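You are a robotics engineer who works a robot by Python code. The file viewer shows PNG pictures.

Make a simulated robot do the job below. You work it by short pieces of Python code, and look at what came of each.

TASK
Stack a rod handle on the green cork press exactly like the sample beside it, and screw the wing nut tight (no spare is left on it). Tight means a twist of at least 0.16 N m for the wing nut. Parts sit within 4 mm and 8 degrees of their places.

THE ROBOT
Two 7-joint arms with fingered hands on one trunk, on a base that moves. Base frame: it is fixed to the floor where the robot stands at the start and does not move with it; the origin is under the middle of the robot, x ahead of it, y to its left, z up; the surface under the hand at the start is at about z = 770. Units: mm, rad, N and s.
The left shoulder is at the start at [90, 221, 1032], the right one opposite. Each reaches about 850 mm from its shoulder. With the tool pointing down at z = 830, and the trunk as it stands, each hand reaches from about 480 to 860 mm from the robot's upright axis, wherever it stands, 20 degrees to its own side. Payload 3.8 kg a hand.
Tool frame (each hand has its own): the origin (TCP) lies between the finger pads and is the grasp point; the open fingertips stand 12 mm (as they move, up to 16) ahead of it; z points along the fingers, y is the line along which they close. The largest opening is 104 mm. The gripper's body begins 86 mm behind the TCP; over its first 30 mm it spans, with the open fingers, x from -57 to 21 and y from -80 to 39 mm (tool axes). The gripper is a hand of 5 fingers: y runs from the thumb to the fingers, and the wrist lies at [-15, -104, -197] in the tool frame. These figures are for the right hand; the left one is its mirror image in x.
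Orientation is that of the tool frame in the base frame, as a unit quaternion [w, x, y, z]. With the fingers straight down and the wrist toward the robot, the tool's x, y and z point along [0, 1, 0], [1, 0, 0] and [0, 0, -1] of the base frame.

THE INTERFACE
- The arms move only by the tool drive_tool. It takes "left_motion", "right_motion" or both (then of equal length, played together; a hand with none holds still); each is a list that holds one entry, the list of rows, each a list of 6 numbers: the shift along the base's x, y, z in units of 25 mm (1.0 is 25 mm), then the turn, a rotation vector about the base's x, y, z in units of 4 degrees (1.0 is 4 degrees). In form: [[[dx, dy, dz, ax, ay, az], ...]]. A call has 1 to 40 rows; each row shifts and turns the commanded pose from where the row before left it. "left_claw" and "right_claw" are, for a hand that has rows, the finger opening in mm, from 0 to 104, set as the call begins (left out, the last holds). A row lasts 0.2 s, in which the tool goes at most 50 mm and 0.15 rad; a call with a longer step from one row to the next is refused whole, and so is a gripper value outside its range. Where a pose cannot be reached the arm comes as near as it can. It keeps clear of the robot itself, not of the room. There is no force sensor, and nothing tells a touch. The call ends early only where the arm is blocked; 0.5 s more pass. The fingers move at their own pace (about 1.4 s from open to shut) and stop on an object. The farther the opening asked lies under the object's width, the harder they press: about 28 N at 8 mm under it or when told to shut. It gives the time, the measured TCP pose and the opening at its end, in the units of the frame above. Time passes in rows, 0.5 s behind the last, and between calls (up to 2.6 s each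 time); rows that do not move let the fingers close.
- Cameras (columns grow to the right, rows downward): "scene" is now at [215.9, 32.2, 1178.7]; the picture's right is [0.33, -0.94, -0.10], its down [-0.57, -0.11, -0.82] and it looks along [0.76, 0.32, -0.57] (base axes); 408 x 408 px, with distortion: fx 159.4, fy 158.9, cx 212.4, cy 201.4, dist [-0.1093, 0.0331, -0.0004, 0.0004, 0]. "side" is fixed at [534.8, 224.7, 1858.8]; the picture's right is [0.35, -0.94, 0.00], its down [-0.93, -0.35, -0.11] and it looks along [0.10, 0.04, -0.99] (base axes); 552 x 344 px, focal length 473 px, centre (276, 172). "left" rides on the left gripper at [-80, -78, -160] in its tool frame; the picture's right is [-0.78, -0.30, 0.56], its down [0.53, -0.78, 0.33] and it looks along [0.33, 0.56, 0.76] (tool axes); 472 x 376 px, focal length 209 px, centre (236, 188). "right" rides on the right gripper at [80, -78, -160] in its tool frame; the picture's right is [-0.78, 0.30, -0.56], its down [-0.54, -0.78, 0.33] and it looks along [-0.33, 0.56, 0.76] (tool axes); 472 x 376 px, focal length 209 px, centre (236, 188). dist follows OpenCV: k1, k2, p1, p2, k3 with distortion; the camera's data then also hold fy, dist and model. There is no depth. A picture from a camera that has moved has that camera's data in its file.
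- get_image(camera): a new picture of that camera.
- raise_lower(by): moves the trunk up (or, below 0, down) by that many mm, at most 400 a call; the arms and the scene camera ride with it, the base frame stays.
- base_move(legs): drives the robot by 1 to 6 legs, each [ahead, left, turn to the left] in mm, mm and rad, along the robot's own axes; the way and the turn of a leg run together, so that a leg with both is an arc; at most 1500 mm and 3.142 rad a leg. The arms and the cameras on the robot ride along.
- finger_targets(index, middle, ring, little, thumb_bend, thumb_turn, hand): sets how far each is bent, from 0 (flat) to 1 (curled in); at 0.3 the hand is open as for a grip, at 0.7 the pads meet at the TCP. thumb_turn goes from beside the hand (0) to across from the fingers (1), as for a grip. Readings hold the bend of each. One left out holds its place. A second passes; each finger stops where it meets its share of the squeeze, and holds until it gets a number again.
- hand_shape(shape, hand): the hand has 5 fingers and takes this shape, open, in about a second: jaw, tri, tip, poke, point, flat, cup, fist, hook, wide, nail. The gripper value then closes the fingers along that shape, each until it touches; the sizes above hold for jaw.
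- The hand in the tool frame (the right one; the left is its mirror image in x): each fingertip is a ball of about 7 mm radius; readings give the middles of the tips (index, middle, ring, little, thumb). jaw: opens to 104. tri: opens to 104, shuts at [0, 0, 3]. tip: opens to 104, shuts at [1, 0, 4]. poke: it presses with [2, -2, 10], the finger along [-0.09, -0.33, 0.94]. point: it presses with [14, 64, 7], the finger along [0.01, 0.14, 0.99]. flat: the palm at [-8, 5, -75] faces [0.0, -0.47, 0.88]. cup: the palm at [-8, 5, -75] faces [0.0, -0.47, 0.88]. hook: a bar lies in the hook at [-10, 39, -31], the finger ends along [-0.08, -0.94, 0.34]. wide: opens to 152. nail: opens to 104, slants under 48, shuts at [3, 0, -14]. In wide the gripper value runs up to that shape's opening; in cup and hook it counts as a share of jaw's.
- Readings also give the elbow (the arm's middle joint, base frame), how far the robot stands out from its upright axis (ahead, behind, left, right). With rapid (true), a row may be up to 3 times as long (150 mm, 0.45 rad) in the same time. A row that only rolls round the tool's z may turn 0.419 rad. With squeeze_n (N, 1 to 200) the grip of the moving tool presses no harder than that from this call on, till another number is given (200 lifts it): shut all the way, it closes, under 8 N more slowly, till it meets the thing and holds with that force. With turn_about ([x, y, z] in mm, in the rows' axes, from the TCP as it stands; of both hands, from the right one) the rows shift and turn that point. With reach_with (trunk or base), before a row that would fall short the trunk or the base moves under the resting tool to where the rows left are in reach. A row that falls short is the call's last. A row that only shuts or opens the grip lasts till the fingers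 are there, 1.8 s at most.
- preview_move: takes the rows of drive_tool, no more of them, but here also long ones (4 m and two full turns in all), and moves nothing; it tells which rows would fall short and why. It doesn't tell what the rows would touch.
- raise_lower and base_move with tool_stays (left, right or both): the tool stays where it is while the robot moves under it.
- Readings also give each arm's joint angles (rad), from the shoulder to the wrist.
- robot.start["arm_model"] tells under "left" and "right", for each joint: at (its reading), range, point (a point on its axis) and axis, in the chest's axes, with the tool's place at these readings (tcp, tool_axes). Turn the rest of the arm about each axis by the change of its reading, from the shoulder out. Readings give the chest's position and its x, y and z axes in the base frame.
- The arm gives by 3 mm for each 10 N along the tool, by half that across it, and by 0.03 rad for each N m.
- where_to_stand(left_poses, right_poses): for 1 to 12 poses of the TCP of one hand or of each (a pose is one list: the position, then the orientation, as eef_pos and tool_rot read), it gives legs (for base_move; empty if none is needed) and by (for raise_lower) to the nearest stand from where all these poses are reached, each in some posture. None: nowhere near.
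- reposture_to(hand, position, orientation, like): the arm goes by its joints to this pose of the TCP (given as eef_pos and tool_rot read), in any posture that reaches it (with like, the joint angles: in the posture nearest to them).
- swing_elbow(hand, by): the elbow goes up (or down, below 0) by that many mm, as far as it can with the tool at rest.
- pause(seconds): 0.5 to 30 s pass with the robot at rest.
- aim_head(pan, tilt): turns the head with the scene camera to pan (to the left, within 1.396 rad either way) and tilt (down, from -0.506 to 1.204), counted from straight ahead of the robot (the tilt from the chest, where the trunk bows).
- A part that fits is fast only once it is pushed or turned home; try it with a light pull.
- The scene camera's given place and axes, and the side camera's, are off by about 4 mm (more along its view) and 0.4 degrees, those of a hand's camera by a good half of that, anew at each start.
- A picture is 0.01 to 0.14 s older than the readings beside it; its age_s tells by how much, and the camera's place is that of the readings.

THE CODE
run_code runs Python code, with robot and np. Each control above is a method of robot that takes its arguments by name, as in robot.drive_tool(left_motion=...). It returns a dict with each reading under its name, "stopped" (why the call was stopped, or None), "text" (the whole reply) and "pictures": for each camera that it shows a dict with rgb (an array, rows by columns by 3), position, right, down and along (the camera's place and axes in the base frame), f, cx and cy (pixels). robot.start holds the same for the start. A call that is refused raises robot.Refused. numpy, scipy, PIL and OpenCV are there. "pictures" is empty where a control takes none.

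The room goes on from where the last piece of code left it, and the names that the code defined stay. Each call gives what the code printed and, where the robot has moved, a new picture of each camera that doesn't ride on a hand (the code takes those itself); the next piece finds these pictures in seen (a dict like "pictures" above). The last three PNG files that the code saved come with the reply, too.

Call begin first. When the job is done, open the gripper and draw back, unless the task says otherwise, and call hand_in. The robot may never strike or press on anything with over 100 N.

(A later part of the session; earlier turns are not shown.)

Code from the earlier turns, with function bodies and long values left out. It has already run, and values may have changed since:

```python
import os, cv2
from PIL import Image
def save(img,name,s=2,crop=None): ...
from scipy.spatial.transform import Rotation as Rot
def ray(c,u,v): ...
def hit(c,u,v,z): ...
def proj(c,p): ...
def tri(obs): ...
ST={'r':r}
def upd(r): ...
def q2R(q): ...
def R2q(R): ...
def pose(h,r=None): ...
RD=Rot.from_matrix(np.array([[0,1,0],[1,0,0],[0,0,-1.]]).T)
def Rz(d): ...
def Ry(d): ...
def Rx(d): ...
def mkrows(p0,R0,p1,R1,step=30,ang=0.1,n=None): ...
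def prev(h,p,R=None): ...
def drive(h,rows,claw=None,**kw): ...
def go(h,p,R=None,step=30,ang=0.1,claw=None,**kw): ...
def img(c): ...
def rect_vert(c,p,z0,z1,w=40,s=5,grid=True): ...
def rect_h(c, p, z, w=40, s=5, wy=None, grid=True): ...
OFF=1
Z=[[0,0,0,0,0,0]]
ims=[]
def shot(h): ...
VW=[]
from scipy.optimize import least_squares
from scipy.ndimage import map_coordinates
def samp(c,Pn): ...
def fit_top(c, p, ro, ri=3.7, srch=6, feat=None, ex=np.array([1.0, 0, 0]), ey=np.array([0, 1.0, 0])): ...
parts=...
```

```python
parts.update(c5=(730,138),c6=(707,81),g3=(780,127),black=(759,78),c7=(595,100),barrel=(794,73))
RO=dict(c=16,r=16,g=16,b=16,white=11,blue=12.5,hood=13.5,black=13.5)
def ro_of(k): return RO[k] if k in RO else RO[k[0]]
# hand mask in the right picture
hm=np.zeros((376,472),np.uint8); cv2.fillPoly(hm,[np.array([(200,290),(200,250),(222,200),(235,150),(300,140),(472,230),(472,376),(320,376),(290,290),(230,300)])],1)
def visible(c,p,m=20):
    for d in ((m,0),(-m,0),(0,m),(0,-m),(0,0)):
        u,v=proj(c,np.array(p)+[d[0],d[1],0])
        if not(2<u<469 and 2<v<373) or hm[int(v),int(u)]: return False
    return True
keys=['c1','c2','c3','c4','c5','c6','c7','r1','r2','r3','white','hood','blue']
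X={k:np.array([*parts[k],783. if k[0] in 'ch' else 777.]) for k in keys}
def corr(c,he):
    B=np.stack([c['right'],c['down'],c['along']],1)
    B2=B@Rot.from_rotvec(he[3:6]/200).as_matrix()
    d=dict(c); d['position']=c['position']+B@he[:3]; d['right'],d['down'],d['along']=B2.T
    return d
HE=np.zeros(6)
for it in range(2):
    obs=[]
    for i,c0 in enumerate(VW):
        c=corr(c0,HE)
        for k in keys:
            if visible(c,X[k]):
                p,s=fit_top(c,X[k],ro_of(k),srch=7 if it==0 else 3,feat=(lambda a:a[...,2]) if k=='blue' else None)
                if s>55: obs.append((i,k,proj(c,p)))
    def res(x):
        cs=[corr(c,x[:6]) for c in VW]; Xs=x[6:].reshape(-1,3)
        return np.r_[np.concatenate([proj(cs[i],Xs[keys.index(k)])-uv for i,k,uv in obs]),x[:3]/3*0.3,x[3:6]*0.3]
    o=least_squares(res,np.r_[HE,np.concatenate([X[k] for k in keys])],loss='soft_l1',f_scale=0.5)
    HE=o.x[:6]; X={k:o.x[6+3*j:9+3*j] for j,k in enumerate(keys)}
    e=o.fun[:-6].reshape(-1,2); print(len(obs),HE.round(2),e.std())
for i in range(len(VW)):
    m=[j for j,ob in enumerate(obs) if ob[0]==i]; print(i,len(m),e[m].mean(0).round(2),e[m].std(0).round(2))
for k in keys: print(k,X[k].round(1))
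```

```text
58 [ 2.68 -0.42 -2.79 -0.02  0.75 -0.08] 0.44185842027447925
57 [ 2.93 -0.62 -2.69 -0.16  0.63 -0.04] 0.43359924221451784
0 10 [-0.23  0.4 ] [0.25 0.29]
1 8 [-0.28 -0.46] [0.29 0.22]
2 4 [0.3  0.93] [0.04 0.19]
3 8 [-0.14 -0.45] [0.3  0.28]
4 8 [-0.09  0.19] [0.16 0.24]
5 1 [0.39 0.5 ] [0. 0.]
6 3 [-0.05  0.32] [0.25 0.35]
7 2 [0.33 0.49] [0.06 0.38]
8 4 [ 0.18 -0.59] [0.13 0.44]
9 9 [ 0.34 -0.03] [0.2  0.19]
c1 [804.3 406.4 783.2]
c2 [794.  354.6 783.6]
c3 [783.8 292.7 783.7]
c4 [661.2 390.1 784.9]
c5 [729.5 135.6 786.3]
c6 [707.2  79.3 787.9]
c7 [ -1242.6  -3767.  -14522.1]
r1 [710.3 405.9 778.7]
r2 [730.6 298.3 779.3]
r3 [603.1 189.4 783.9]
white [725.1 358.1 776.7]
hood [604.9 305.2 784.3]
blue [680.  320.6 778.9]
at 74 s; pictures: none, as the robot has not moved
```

```python
go('right',[660,300,1000],Rz(15)*RD)
upd(robot.hand_shape(shape='fist',hand='left'))
RO_L=Rz(-15)*Ry(-65)*RD
go('left',[560,760,1130],RO_L)
prev('left',[670,675,990],RO_L)
go('left',[670,675,990],RO_L,step=20)
go('right',[660,400,1110],Rz(25)*RD)
TV=[]
for p,R in (([660,500,1100],Rz(25)*RD),([667,566,1110],Rz(25)*RD),([667,540,1100],Rz(0)*RD),([700,520,1100],Rz(35)*RD)):
    go('right',p,R); TV.append(corr(shot('right'),HE))
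LC=img('left'); print(ST['r']['text'])
save(LC,'a.png',3)
TIP=np.array([667,566,1050.])
Image.fromarray(np.hstack([rect_vert(c,TIP,1010,1075,14,10) for c in TV+[LC]])).save('b.png')
save(TV[1],'c.png',3)
```

```text
right at [ 660.   299.7 1000.4] err [ 0.  -0.3  0.4] ang 0.4 w 49.2
left at [ 560.6  759.8 1129.9] err [ 0.6 -0.2 -0.1] ang 0.2 w 96.1
every row is in reach
left fingertips at the last pose, as now bent (base frame): [[616.0, 683.0, 1009.0], [620.0, 697.0, 1007.0], [618.0, 714.0, 1007.0], [617.0, 727.0, 1009.0], [655.0, 658.0, 1014.0]]
left at [670.1 676.3 988.8] err [ 0.1  1.3 -1.2] ang 0.3 w 96.1
right at [ 659.8  399.5 1111.4] err [-0.2 -0.5  1.4] ang 0.4 w 49.2
right at [ 660.5  498.8 1098.4] err [ 0.5 -1.2 -1.6] ang 0.4 w 49.2
right at [ 667.8  566.3 1109. ] err [ 0.8  0.3 -1. ] ang 0.3 w 49.2
right at [ 665.5  541.2 1100.5] err [-1.5  1.2  0.5] ang 0.4 w 49.2
right at [ 699.8  519.4 1099.7] err [-0.2 -0.6 -0.3] ang 0.6 w 49.2
t: 89.9
left_eef_pos: [670.7, 674.1, 988.0]
left_tool_rot: [0.424, 0.671, 0.514, 0.327]
left_width: 96.1
left_shape: fist
left_bend: [1.0, 1.0, 1.0, 1.0, 0.86, 0.84]
left_fingertips: [[-6.5, -5.1, -58.4], [9.3, -7.1, -57.5], [25.5, -10.6, -63.3], [36.9, -10.2, -67.0], [-20.0, 18.1, -20.1]]
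left_joint angles: [2.072, 1.328, -2.409, 2.173, -1.014, -0.89, 2.426]
left_elbow: [248.0, 949.8, 1130.5]
right_eef_pos: [699.8, 519.4, 1099.7]
right_tool_rot: [0.0, 0.459, 0.888, -0.004]
right_width: 49.2
right_shape: tri
right_bend: [0.51, 0.51, 0.95, 0.96, 0.51, 1.0]
right_fingertips: [[7.6, 32.4, 3.7], [-9.2, 32.7, 4.0], [-25.2, -7.0, -54.6], [-36.1, -8.0, -61.5], [-0.1, -33.3, 2.5]]
right_joint angles: [2.183, 0.225, -1.702, 1.218, -1.407, 1.103, -2.723]
right_elbow: [421.6, 193.3, 1246.8]
right joints allow a turn about the tool's z of: [1.396, -0.175]
trunk travel left (down, up): [-205.0, 251.0]
robot x, y, heading: [105.7, 450.4, 0.002]
stands out: [664.0, 378.0, 574.0, 329.0]
chest position: [119.5, 449.6, 1130.7]
chest axes: [[0.9859, 0.0015, -0.1674], [-0.0015, 1.0, 0.0001], [0.1674, 0.0001, 0.9859]]
head pan, tilt: [-0.002, 0.501]
at 90 s; pictures: scene, side, a.png, b.png, c.png
```

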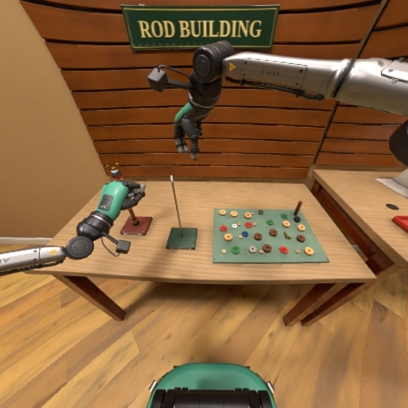

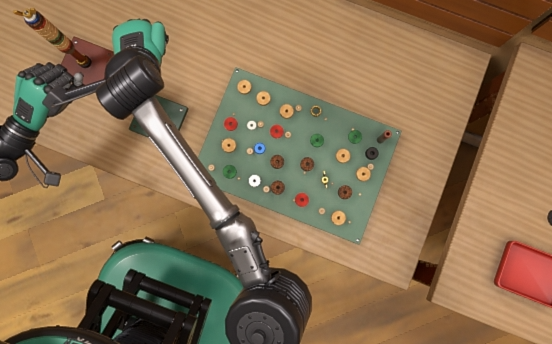

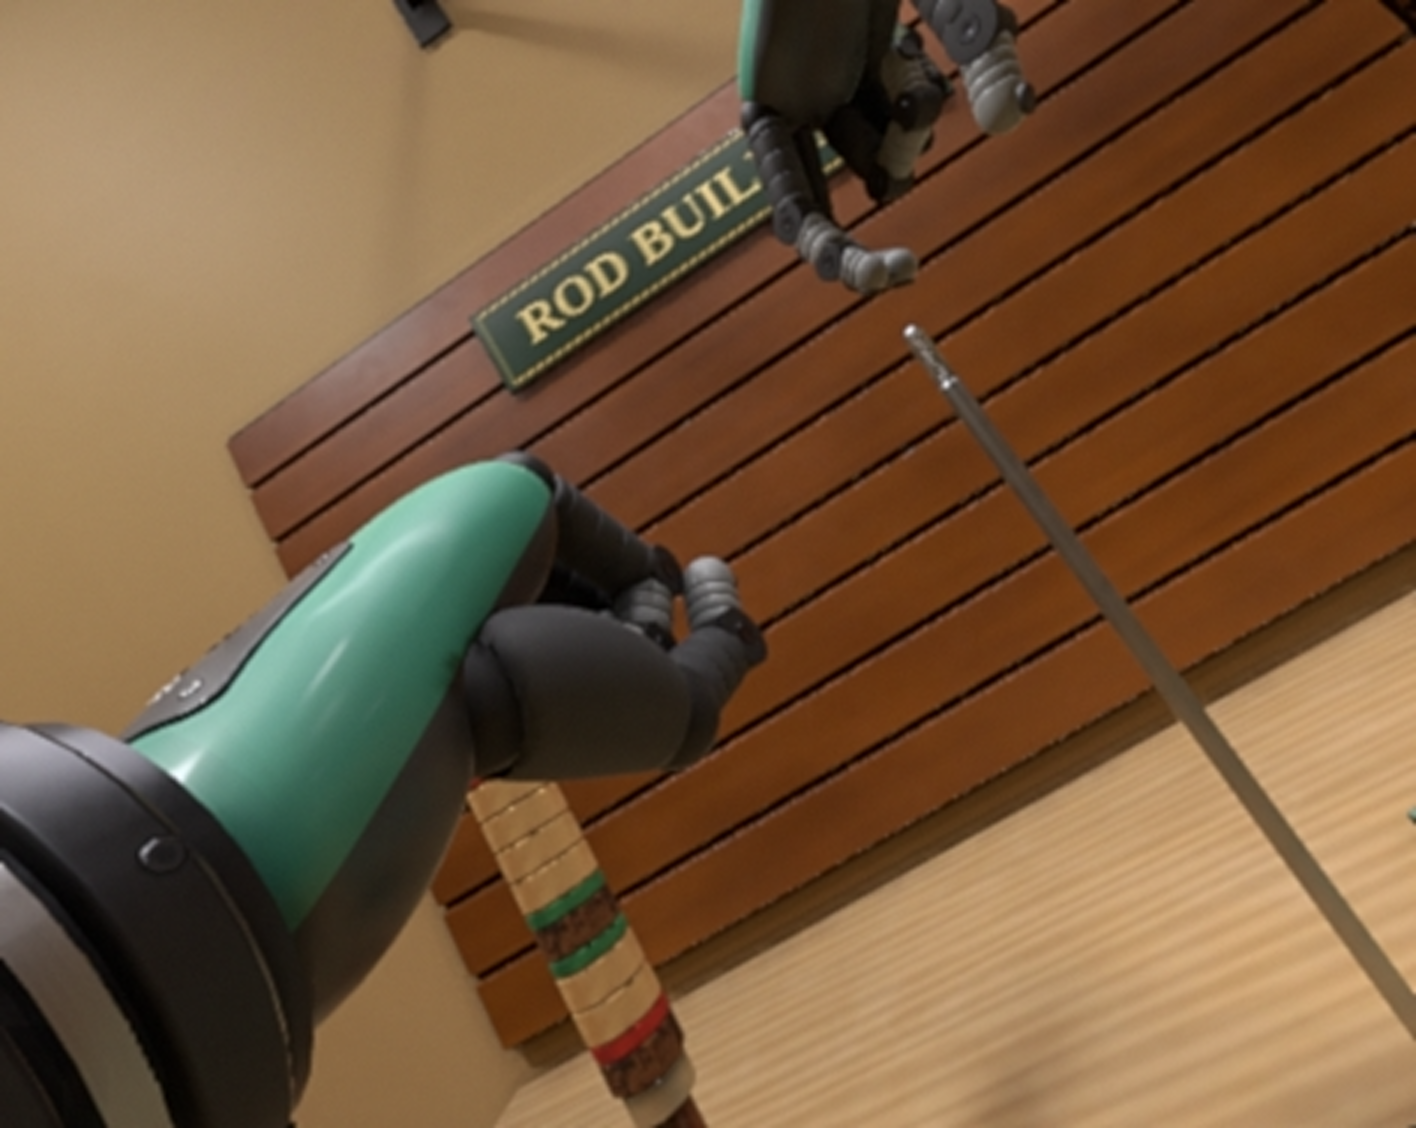

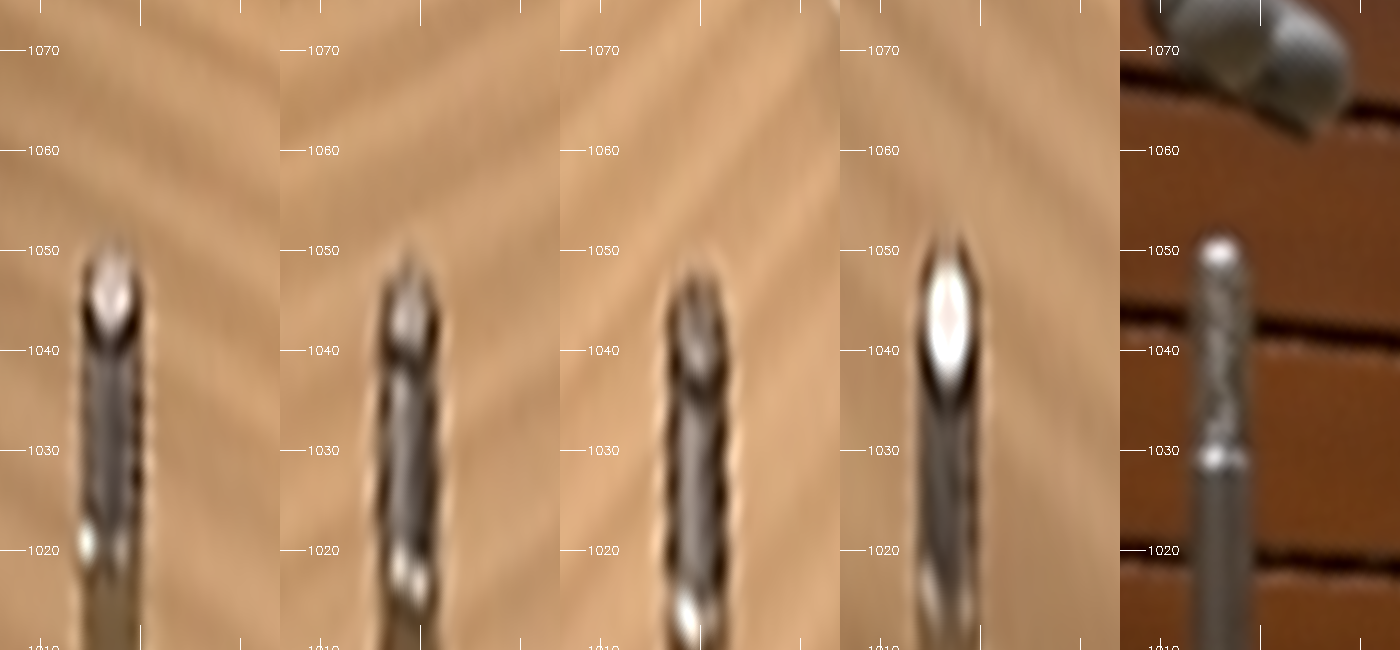

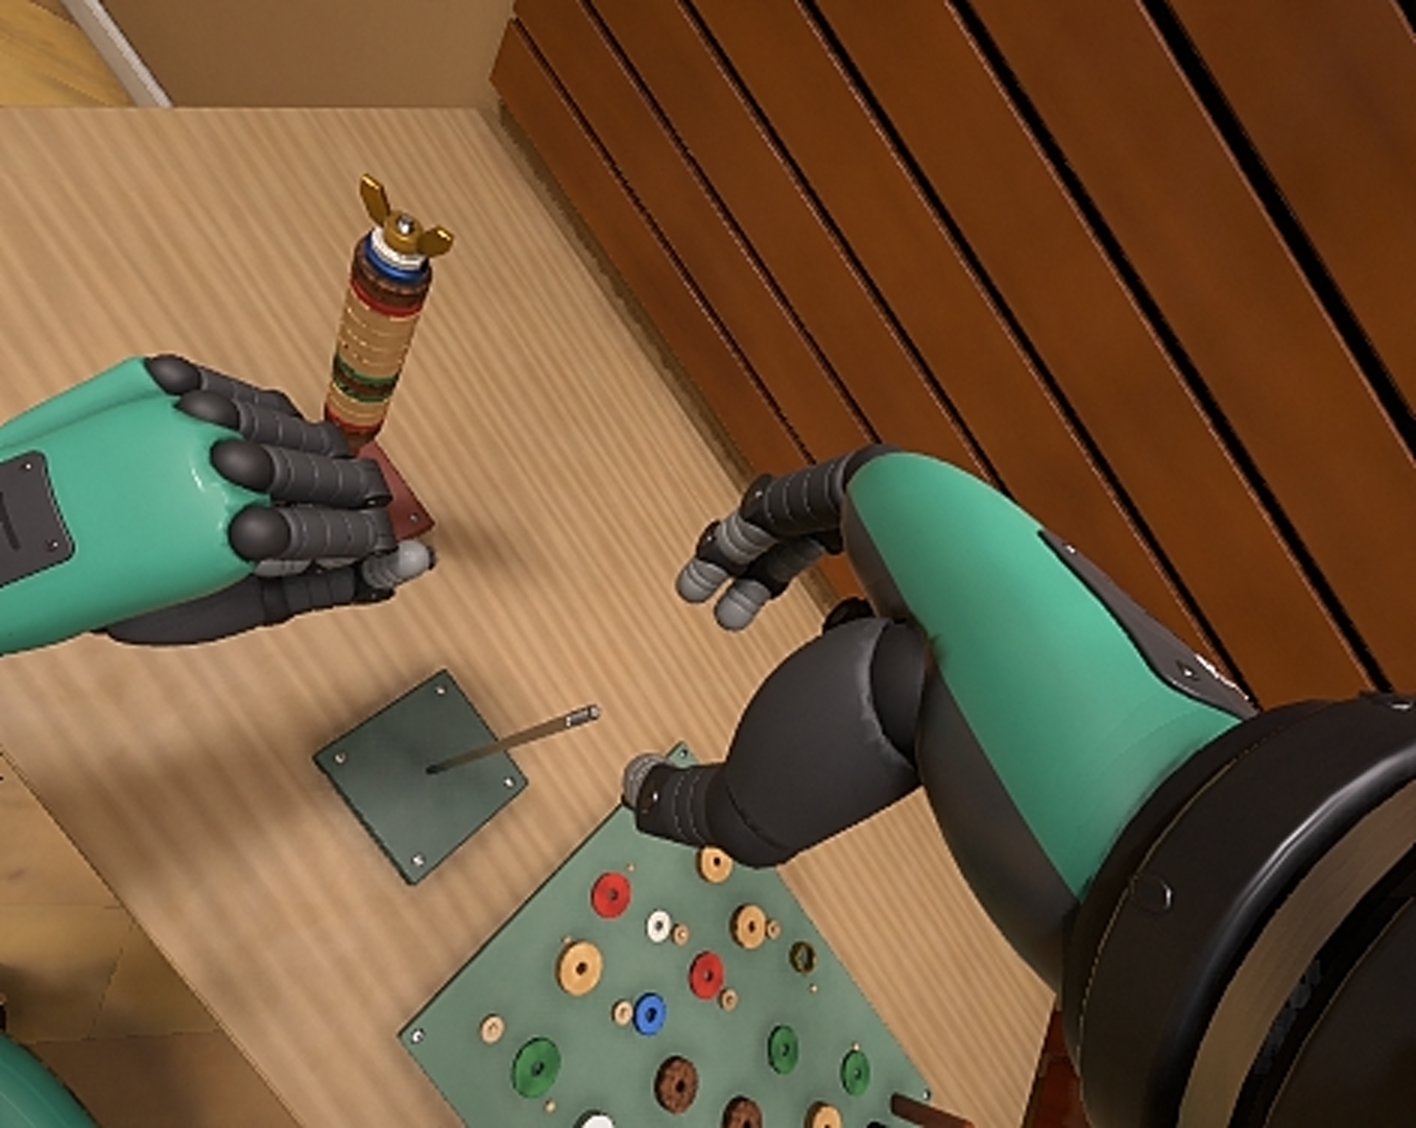

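```python
def vpt(c,p,a,z):
    d=np.array([p[0],p[1]])-c['position'][:2]; d/=np.linalg.norm(d)
    return proj(c,np.array([p[0]+a*d[1],p[1]-a*d[0],z]))
ob=[(c,*vpt(c,TIP,a,z)) for c,(a,z) in zip(TV,[(-2.9,1046.5),(-1.2,1044.5),(-0.4,1043),(-3.3,1044)])]
print(tri(ob)); print(tri(ob+[(LC,*vpt(LC,TIP,-4,1050.5))]))
go('right',[660,380,1100],Rz(10)*RD)
go('right',[660,250,950],RD)
SV=[]
RS=Rz(10)*Ry(-45)*RD
for p in ([620,260,860],[620,130,860],[720,160,870]):
    go('right',p,RS); SV.append(corr(shot('right'),HE))
for c,n in zip(SV,'abc'): save(c,n+'.png',4,(0,120,330,376))
```

```text
(array([ 664.05342099,  568.23065507, 1050.97497589]), [array([ 0. , -0.1]), array([-0.3,  0.2]), array([-0.1,  0.2]), array([ 0.5, -0.2])])
(array([ 664.8868383 ,  568.71814438, 1049.48694253]), [array([-0.1, -0.3]), array([-0.5, -0.4]), array([-0.7, -0.4]), array([ 0.6, -0.6]), array([ 2.2, -1.7])])
right at [ 659.5  379.1 1099.9] err [-0.5 -0.9 -0.1] ang 0.4 w 49.2
right at [660.9 250.6 950.8] err [0.9 0.6 0.8] ang 0.4 w 49.2
right at [639.6 255.8 903.1] err [19.6 -4.2 43.1] ang 21.6 w 49.2
right at [640.3 254.2 902.7] err [ 20.3 124.2  42.7] ang 21.3 w 49.2
right at [640.8 252.5 901.9] err [-79.2  92.5  31.9] ang 21.0 w 49.2
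at 96 s; pictures: scene, side, a.png, b.png, c.png
```

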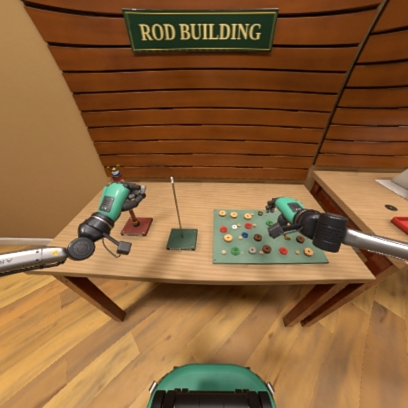

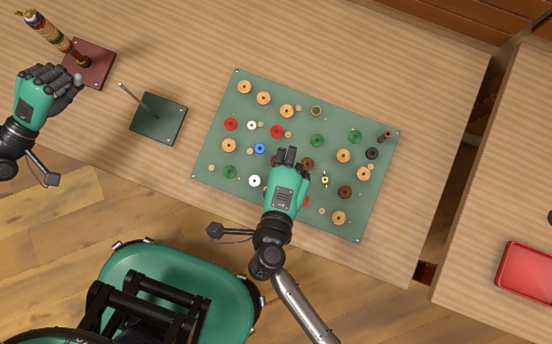

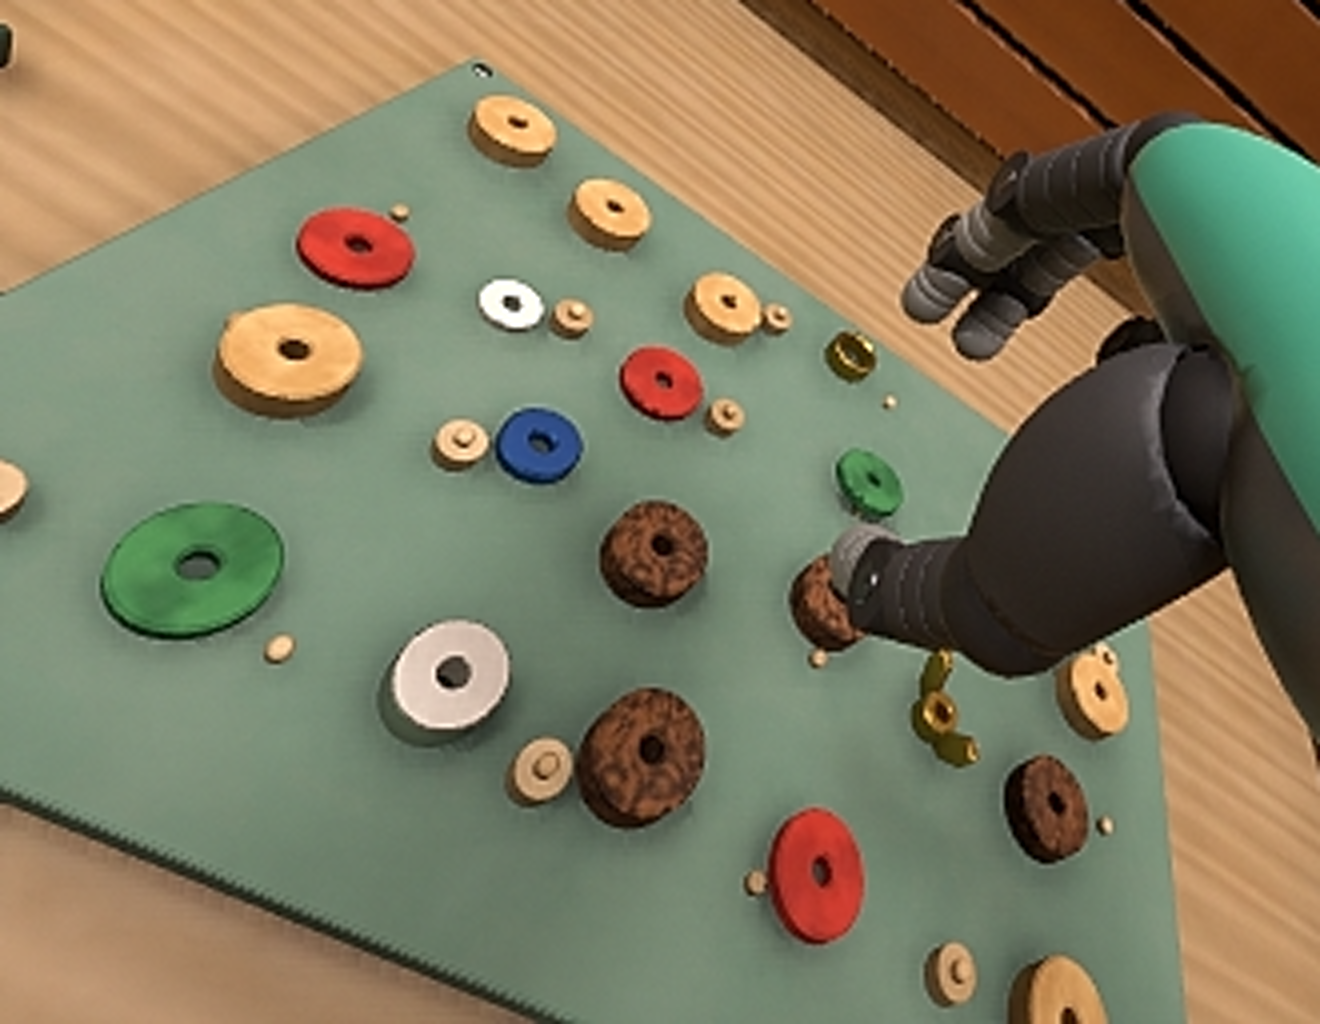

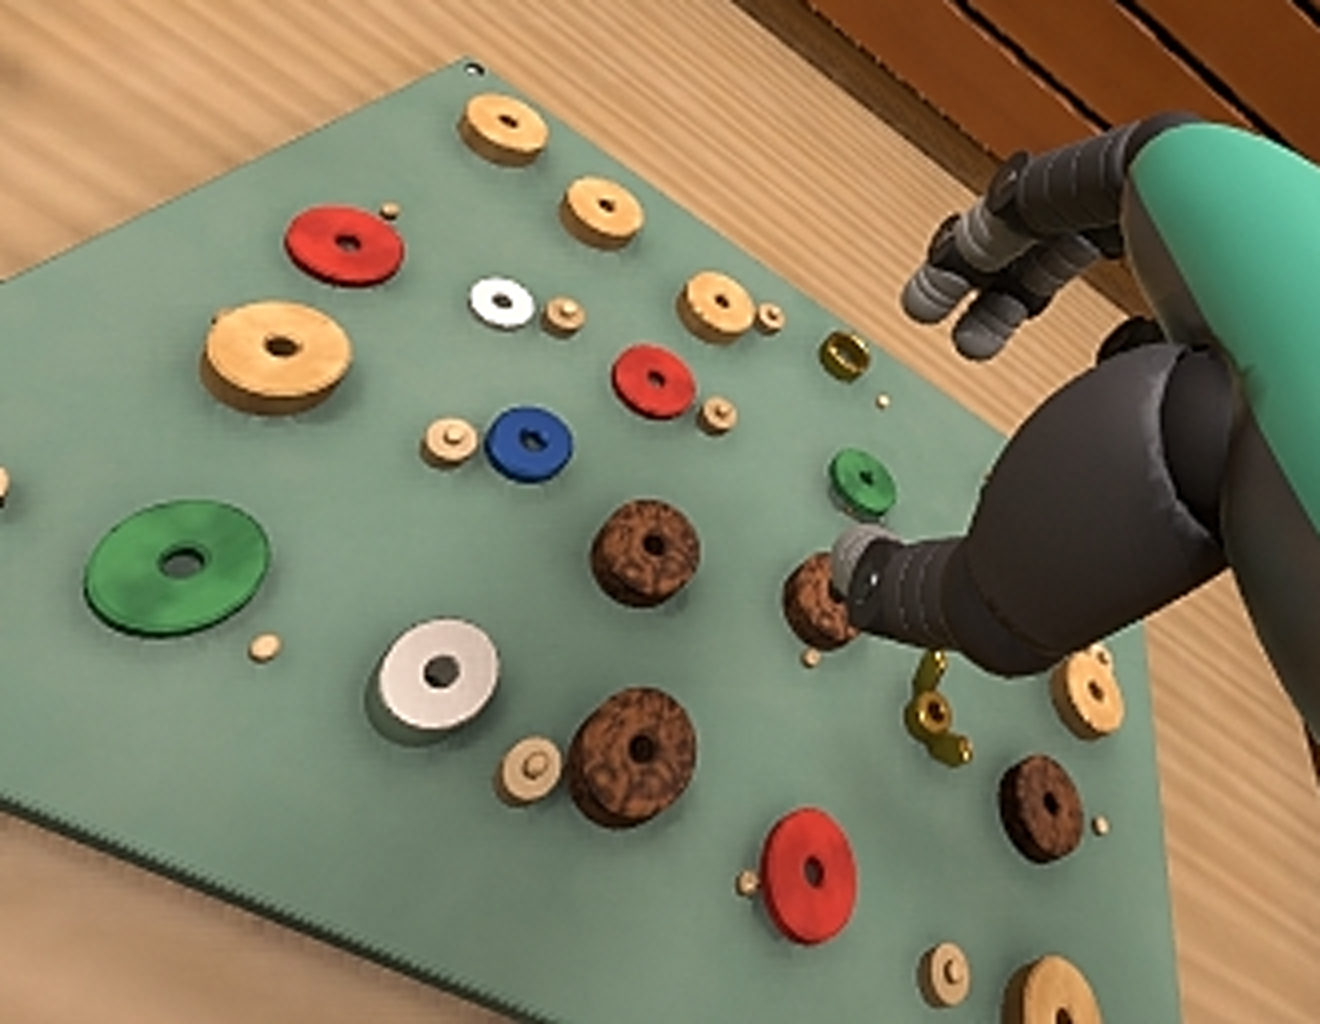

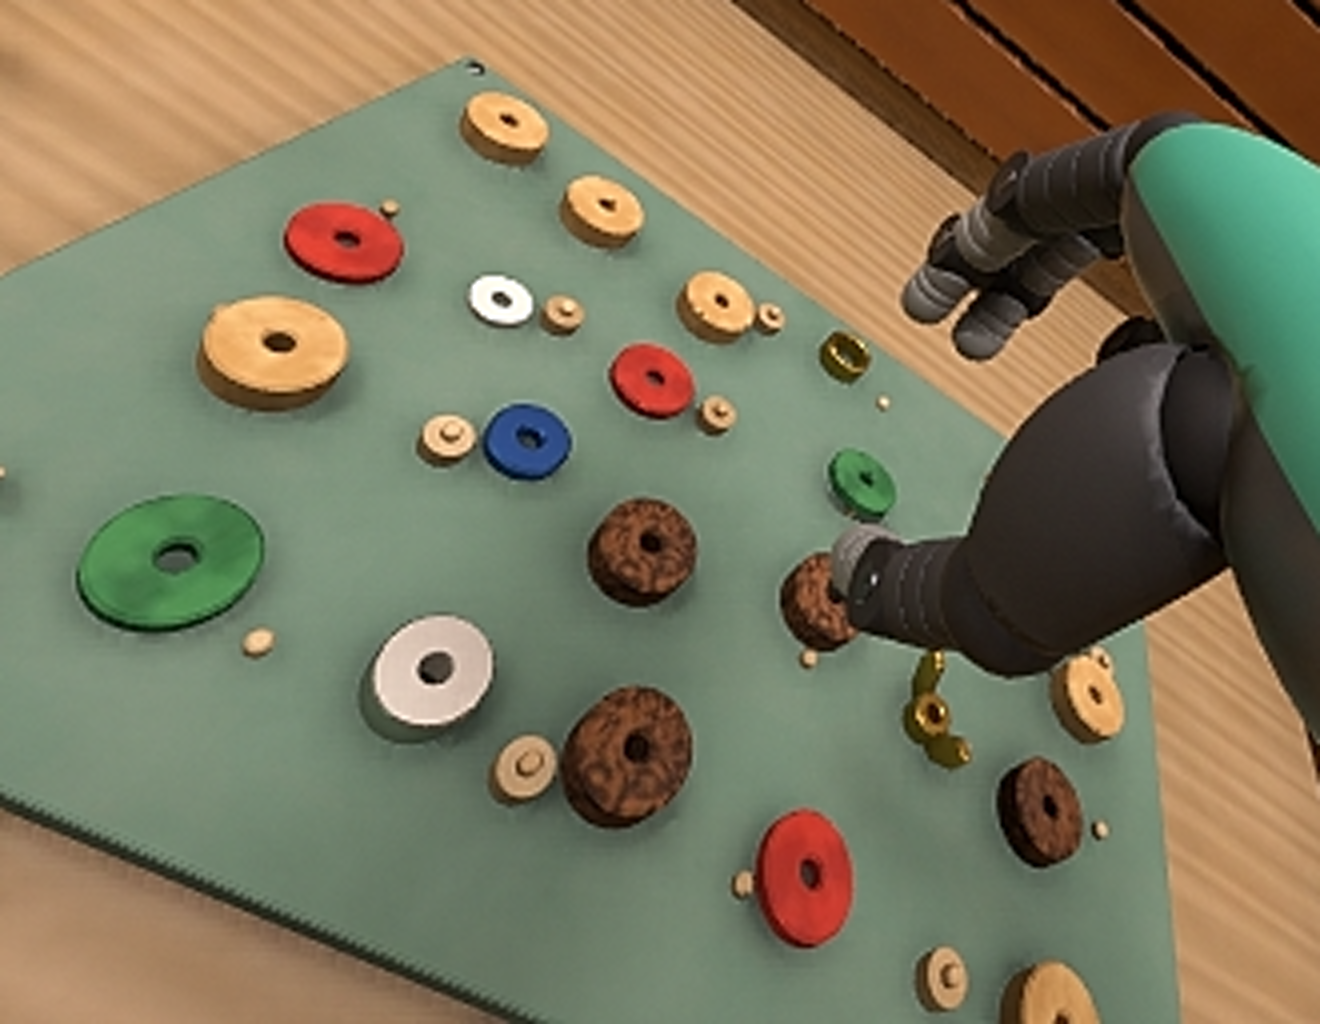

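```python
print(ST['r']['right_joint angles'])
class Short(Exception): pass
_go=go
def go(h,p,R=None,step=30,ang=0.1,claw=None,tol=5,quiet=False,**kw):
    p0,R0=pose(h); R=R0 if R is None else R; p=np.array(p,float)
    rows=mkrows(p0,R0,p,R,step,ang)
    for i in range(0,len(rows),40):
        r=drive(h,rows[i:i+40],claw,**kw)
        if r.get('stopped'): break
    p1,R1=pose(h); a=np.degrees((R1*R.inv()).magnitude())
    if not quiet: print(h,'at',p1,'err',np.round(p1-p,1),'ang',round(a,1),'w',r[h+'_width'])
    if r.get('stopped') or np.linalg.norm(p1-p)>tol or a>3:
        print(r['text']); raise Short('fell short')
    return r
go('right',[640,200,1050],RD)
j=ST['r']['right_joint angles']; print(j)
like=[j[0],j[1],j[2],j[3],j[4]+np.pi,-j[5],j[6]+np.pi]
r=upd(robot.reposture_to(hand='right',position=[640,200,1050],orientation=R2q(RD),like=like)); print(r['text'])
for p,yw in (([759,78,785],-80),([794,73,850],-20),([598,96,780],0),([815,410,780],20),([600,370,780],20),([667,566,1100],25),([667,566,1100],-40),([667,566,1080],80)):
    print(p,yw); prev('right',p,Rz(yw)*RD)
```

```text
[1.454, 1.265, -1.569, 2.255, -2.861, 0.918, -1.758]
right at [ 638.1  199.4 1051.9] err [-1.9 -0.6  1.9] ang 0.4 w 49.2
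[1.833, 1.154, -1.321, 1.946, -1.862, 1.414, -2.349]
t: 102.6
left_eef_pos: [670.4, 674.3, 988.2]
left_tool_rot: [0.424, 0.671, 0.513, 0.326]
left_width: 96.1
left_shape: fist
left_bend: [1.0, 1.0, 1.0, 1.0, 0.86, 0.84]
left_fingertips: [[-6.5, -5.1, -58.4], [9.3, -7.1, -57.5], [25.5, -10.6, -63.3], [36.9, -10.2, -67.0], [-20.0, 18.1, -20.1]]
left_joint angles: [2.054, 1.33, -2.393, 2.171, -1.016, -0.887, 2.424]
left_elbow: [245.7, 949.4, 1131.1]
right_eef_pos: [640.1, 200.4, 1050.8]
right_tool_rot: [0.001, 0.709, 0.705, 0.0]
right_width: 49.2
right_shape: tri
right_bend: [0.51, 0.51, 0.95, 0.96, 0.51, 1.0]
right_fingertips: [[7.6, 32.4, 3.7], [-9.2, 32.7, 4.0], [-25.2, -7.0, -54.6], [-36.1, -8.0, -61.5], [-0.1, -33.3, 2.5]]
right_joint angles: [1.768, 1.138, -1.239, 1.944, 1.25, -1.447, 0.787]
right_elbow: [306.7, -25.2, 1138.4]
trunk travel left (down, up): [-205.0, 251.0]
robot x, y, heading: [105.7, 450.4, 0.002]
stands out: [605.0, 378.0, 574.0, 547.0]
chest position: [118.6, 450.9, 1130.7]
chest axes: [[0.9861, 0.0015, -0.1664], [-0.0015, 1.0, 0.0], [0.1664, 0.0003, 0.9861]]
head pan, tilt: [-0.002, 0.501]
[759, 78, 785] -80
every row is in reach
right fingertips at the last pose, as now bent (base frame): [[773.0, 48.0, 780.0], [756.0, 45.0, 780.0], [733.0, 80.0, 839.0], [722.0, 79.0, 846.0], [753.0, 110.0, 781.0]]
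[794, 73, 850] -20
every row is in reach
right fingertips at the last pose, as now bent (base frame): [[827.0, 69.0, 845.0], [821.0, 53.0, 845.0], [779.0, 51.0, 904.0], [774.0, 41.0, 911.0], [763.0, 84.0, 846.0]]
[598, 96, 780] 0
every row is in reach
right fingertips at the last pose, as now bent (base frame): [[630.0, 104.0, 775.0], [630.0, 87.0, 775.0], [591.0, 71.0, 834.0], [590.0, 60.0, 841.0], [565.0, 96.0, 776.0]]
[815, 410, 780] 20
every row is in reach
right fingertips at the last pose, as now bent (base frame): [[842.0, 428.0, 775.0], [848.0, 412.0, 775.0], [817.0, 384.0, 834.0], [820.0, 373.0, 841.0], [784.0, 398.0, 776.0]]
[600, 370, 780] 20
every row is in reach
right fingertips at the last pose, as now bent (base frame): [[627.0, 388.0, 776.0], [633.0, 372.0, 776.0], [602.0, 344.0, 835.0], [605.0, 333.0, 842.0], [569.0, 358.0, 777.0]]
[667, 566, 1100] 25
every row is in reach
right fingertips at the last pose, as now bent (base frame): [[693.0, 586.0, 1095.0], [700.0, 571.0, 1095.0], [671.0, 540.0, 1154.0], [675.0, 529.0, 1161.0], [637.0, 551.0, 1097.0]]
[667, 566, 1100] -40
every row is in reach
right fingertips at the last pose, as now bent (base frame): [[697.0, 551.0, 1095.0], [686.0, 538.0, 1095.0], [646.0, 551.0, 1154.0], [638.0, 543.0, 1161.0], [642.0, 586.0, 1097.0]]
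[667, 566, 1080] 80
every row is in reach
right fingertips at the last pose, as now bent (base frame): [[664.0, 598.0, 1076.0], [681.0, 595.0, 1076.0], [690.0, 554.0, 1135.0], [701.0, 551.0, 1142.0], [661.0, 533.0, 1077.0]]
at 103 s; pictures: scene, side
```

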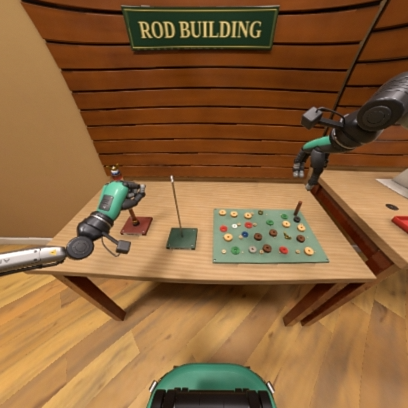

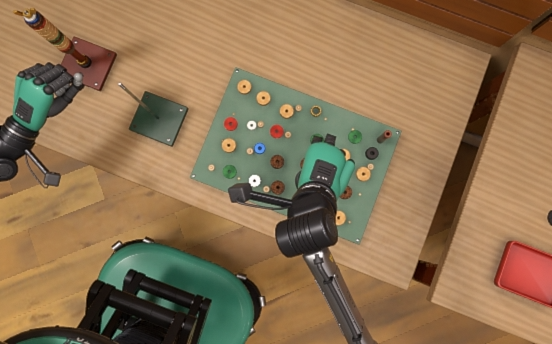

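```python
for p,R in (([700,100,900],Rz(-50)*RD),([720,40,900],Rz(-80)*RD),([620,60,870],Rz(-60)*RD),([760,100,910],Rz(30)*RD),([780,200,880],Rz(70)*RD),([760,380,880],Rz(70)*RD),([680,260,870],Rz(60)*RD),([700,280,860],Rz(-40)*RD)):
    go('right',p,R); VW.append(shot('right'))
VW.append(dict(SV[0])) if False else None
keys=['c1','c2','c3','c4','c5','c6','c7','r1','r2','r3','white','hood','blue']
X['c7']=np.array([596,99,785.]); X['r3']=np.array([604,191,780.])
def run_ba(srch=3):
    global HE,X
    obs=[]
    for i,c0 in enumerate(VW):
        c=corr(c0,HE)
        for k in keys:
            if visible(c,X[k]):
                p,s=fit_top(c,X[k],ro_of(k),srch=srch,feat=(lambda a:a[...,2]) if k=='blue' else None)
                if s>50: obs.append((i,k,proj(c,p)))
    nV=len(VW); nk=len(keys)
    def res(x):
        D=x[6+3*nk:].reshape(nV,6)
        cs=[corr(c,x[:6]+D[i]) for i,c in enumerate(VW)]; Xs=x[6:6+3*nk].reshape(-1,3)
        return np.r_[np.concatenate([proj(cs[i],Xs[keys.index(k)])-uv for i,k,uv in obs])/0.25,x[:3]/3,x[3:6],(D/[0.6,0.6,0.6,0.25,0.25,0.25]).ravel()]
    o=least_squares(res,np.r_[HE,np.concatenate([X[k] for k in keys]),np.zeros(6*nV)],loss='soft_l1',f_scale=2)
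    HE=o.x[:6]; X.update({k:o.x[6+3*j:9+3*j] for j,k in enumerate(keys)})
    D=o.x[6+3*nk:].reshape(nV,6)
    print(len(obs),HE.round(2),(o.fun[:2*len(obs)]*0.25).std(),D.std(0).round(2))
    for k in keys: print(k,X[k].round(1),sum(ob[1]==k for ob in obs))
    return D
D=run_ba(4)
CV=[corr(c,HE+D[i]) for i,c in enumerate(VW)]
Image.fromarray(np.vstack([np.hstack([v['rgb'] for v in VW[i:i+3]]) for i in (9,12,15)])).save('a.png')
```

```text
right at [699.6  98.9 899.1] err [-0.4 -1.1 -0.9] ang 0.2 w 49.2
right at [720.9  39.4 899.7] err [ 0.9 -0.6 -0.3] ang 0.3 w 49.2
right at [618.1  61.4 869.8] err [-1.9  1.4 -0.2] ang 0.3 w 49.2
right at [762.6 101.1 910.5] err [2.6 1.1 0.5] ang 0.5 w 49.2
right at [779.  200.5 879.9] err [-1.   0.5 -0.1] ang 0.5 w 49.2
right at [762.  378.2 880.1] err [ 2.  -1.8  0.1] ang 0.3 w 49.2
right at [678.1 259.7 869.9] err [-1.9 -0.3 -0.1] ang 0.5 w 49.2
right at [700.2 281.1 861.1] err [0.2 1.1 1.1] ang 0.7 w 49.2
108 [ 1.47  0.08 -0.44 -0.13  0.85 -0.18] 0.14357037289717814 [0.44 0.49 0.36 0.11 0.1  0.13]
c1 [803.3 405.6 782.7] 8
c2 [793.3 353.8 783.3] 9
c3 [783.3 292.6 783.1] 10
c4 [661.6 389.2 782.9] 8
c5 [730.6 135.1 783. ] 11
c6 [707.6  78.  783.5] 6
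c7 [593.9  97.  782.6] 4
r1 [710.5 405.3 776.5] 9
r2 [731.2 298.2 778. ] 9
r3 [603.3 188.8 780.2] 5
white [724.9 357.5 775.9] 11
hood [605.5 304.9 782.9] 8
blue [680.5 320.7 776.9] 10
at 121 s; pictures: scene, side, a.png
```

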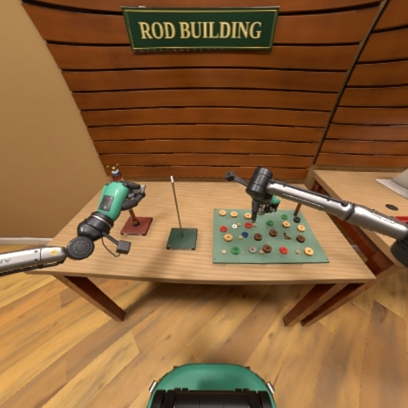

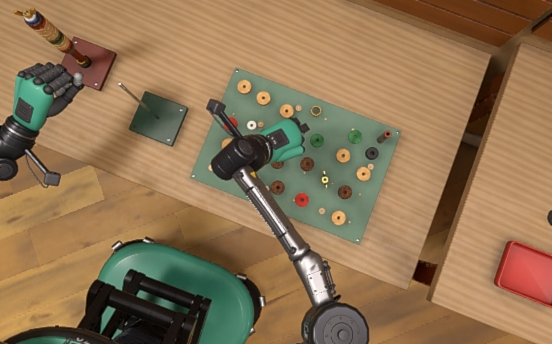

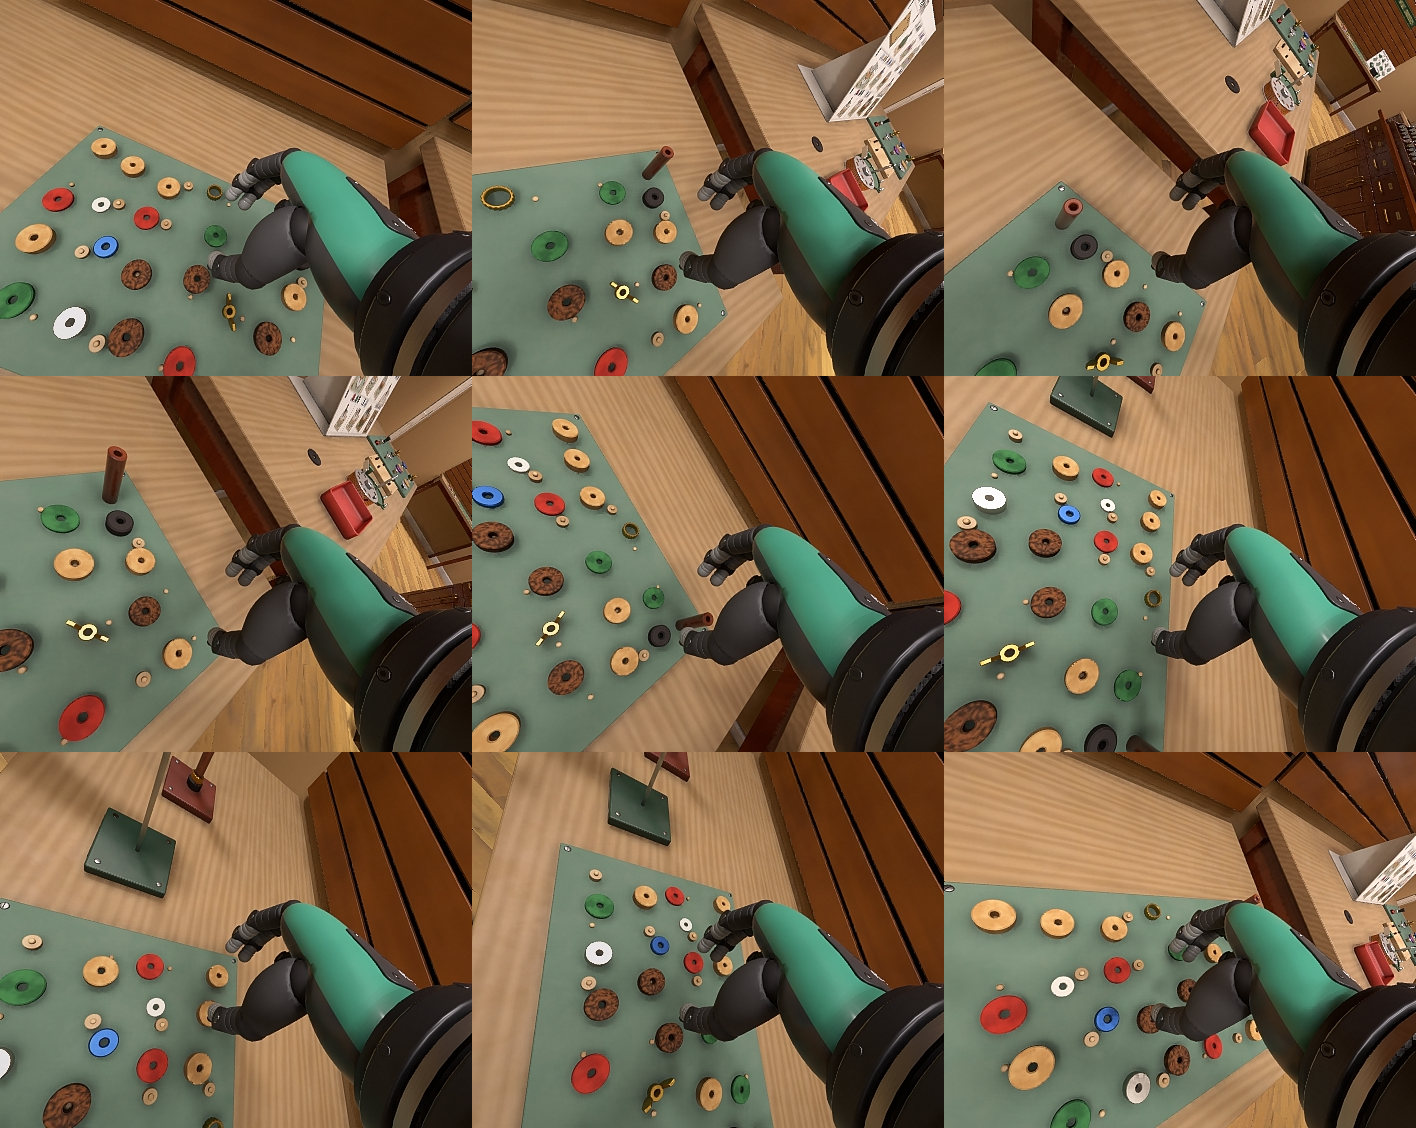

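```python
def ortho(p,z,w,wy,s,views=None):
    st=[]
    for c in (views or CV):
        c2=dict(c); a=np.dstack([c['rgb'],(1-hm)*255]).astype(np.uint8); c2['rgb']=a
        o=rect_h(c2,p,z,w,s,wy,grid=False).astype(np.float32); o[o[...,3]<250]=np.nan; st.append(o[...,:3])
    import warnings
    with warnings.catch_warnings():
        warnings.simplefilter('ignore'); o=np.nan_to_num(np.nanmedian(np.array(st),0)).astype(np.uint8).copy()
    g=10 if s>=5 else 20
    for x in range(int(np.ceil((p[0]-w)/g))*g,int(p[0]+w),g):
        y=int((p[0]+w-x)*s); cv2.line(o,(0,y),(12,y),(255,255,255),1); cv2.putText(o,str(x),(14,y+4),0,0.4,(255,255,255),1)
    for yv in range(int(np.ceil((p[1]-wy)/g))*g,int(p[1]+wy),g):
        x=int((p[1]+wy-yv)*s); cv2.line(o,(x,0),(x,12),(255,255,255),1); cv2.putText(o,str(yv),(x-12,24),0,0.4,(255,255,255),1)
    return o
Image.fromarray(ortho([700,240],783,130,195,4)).save('a.png')
Image.fromarray(ortho([700,240],776,130,195,4)).save('b.png')
Image.fromarray(np.hstack([ortho([795,72],z,20,20,8) for z in (836,840,844,848)])).save('c.png')
```

```text
at 121 s; pictures: a.png, b.png, c.png
```

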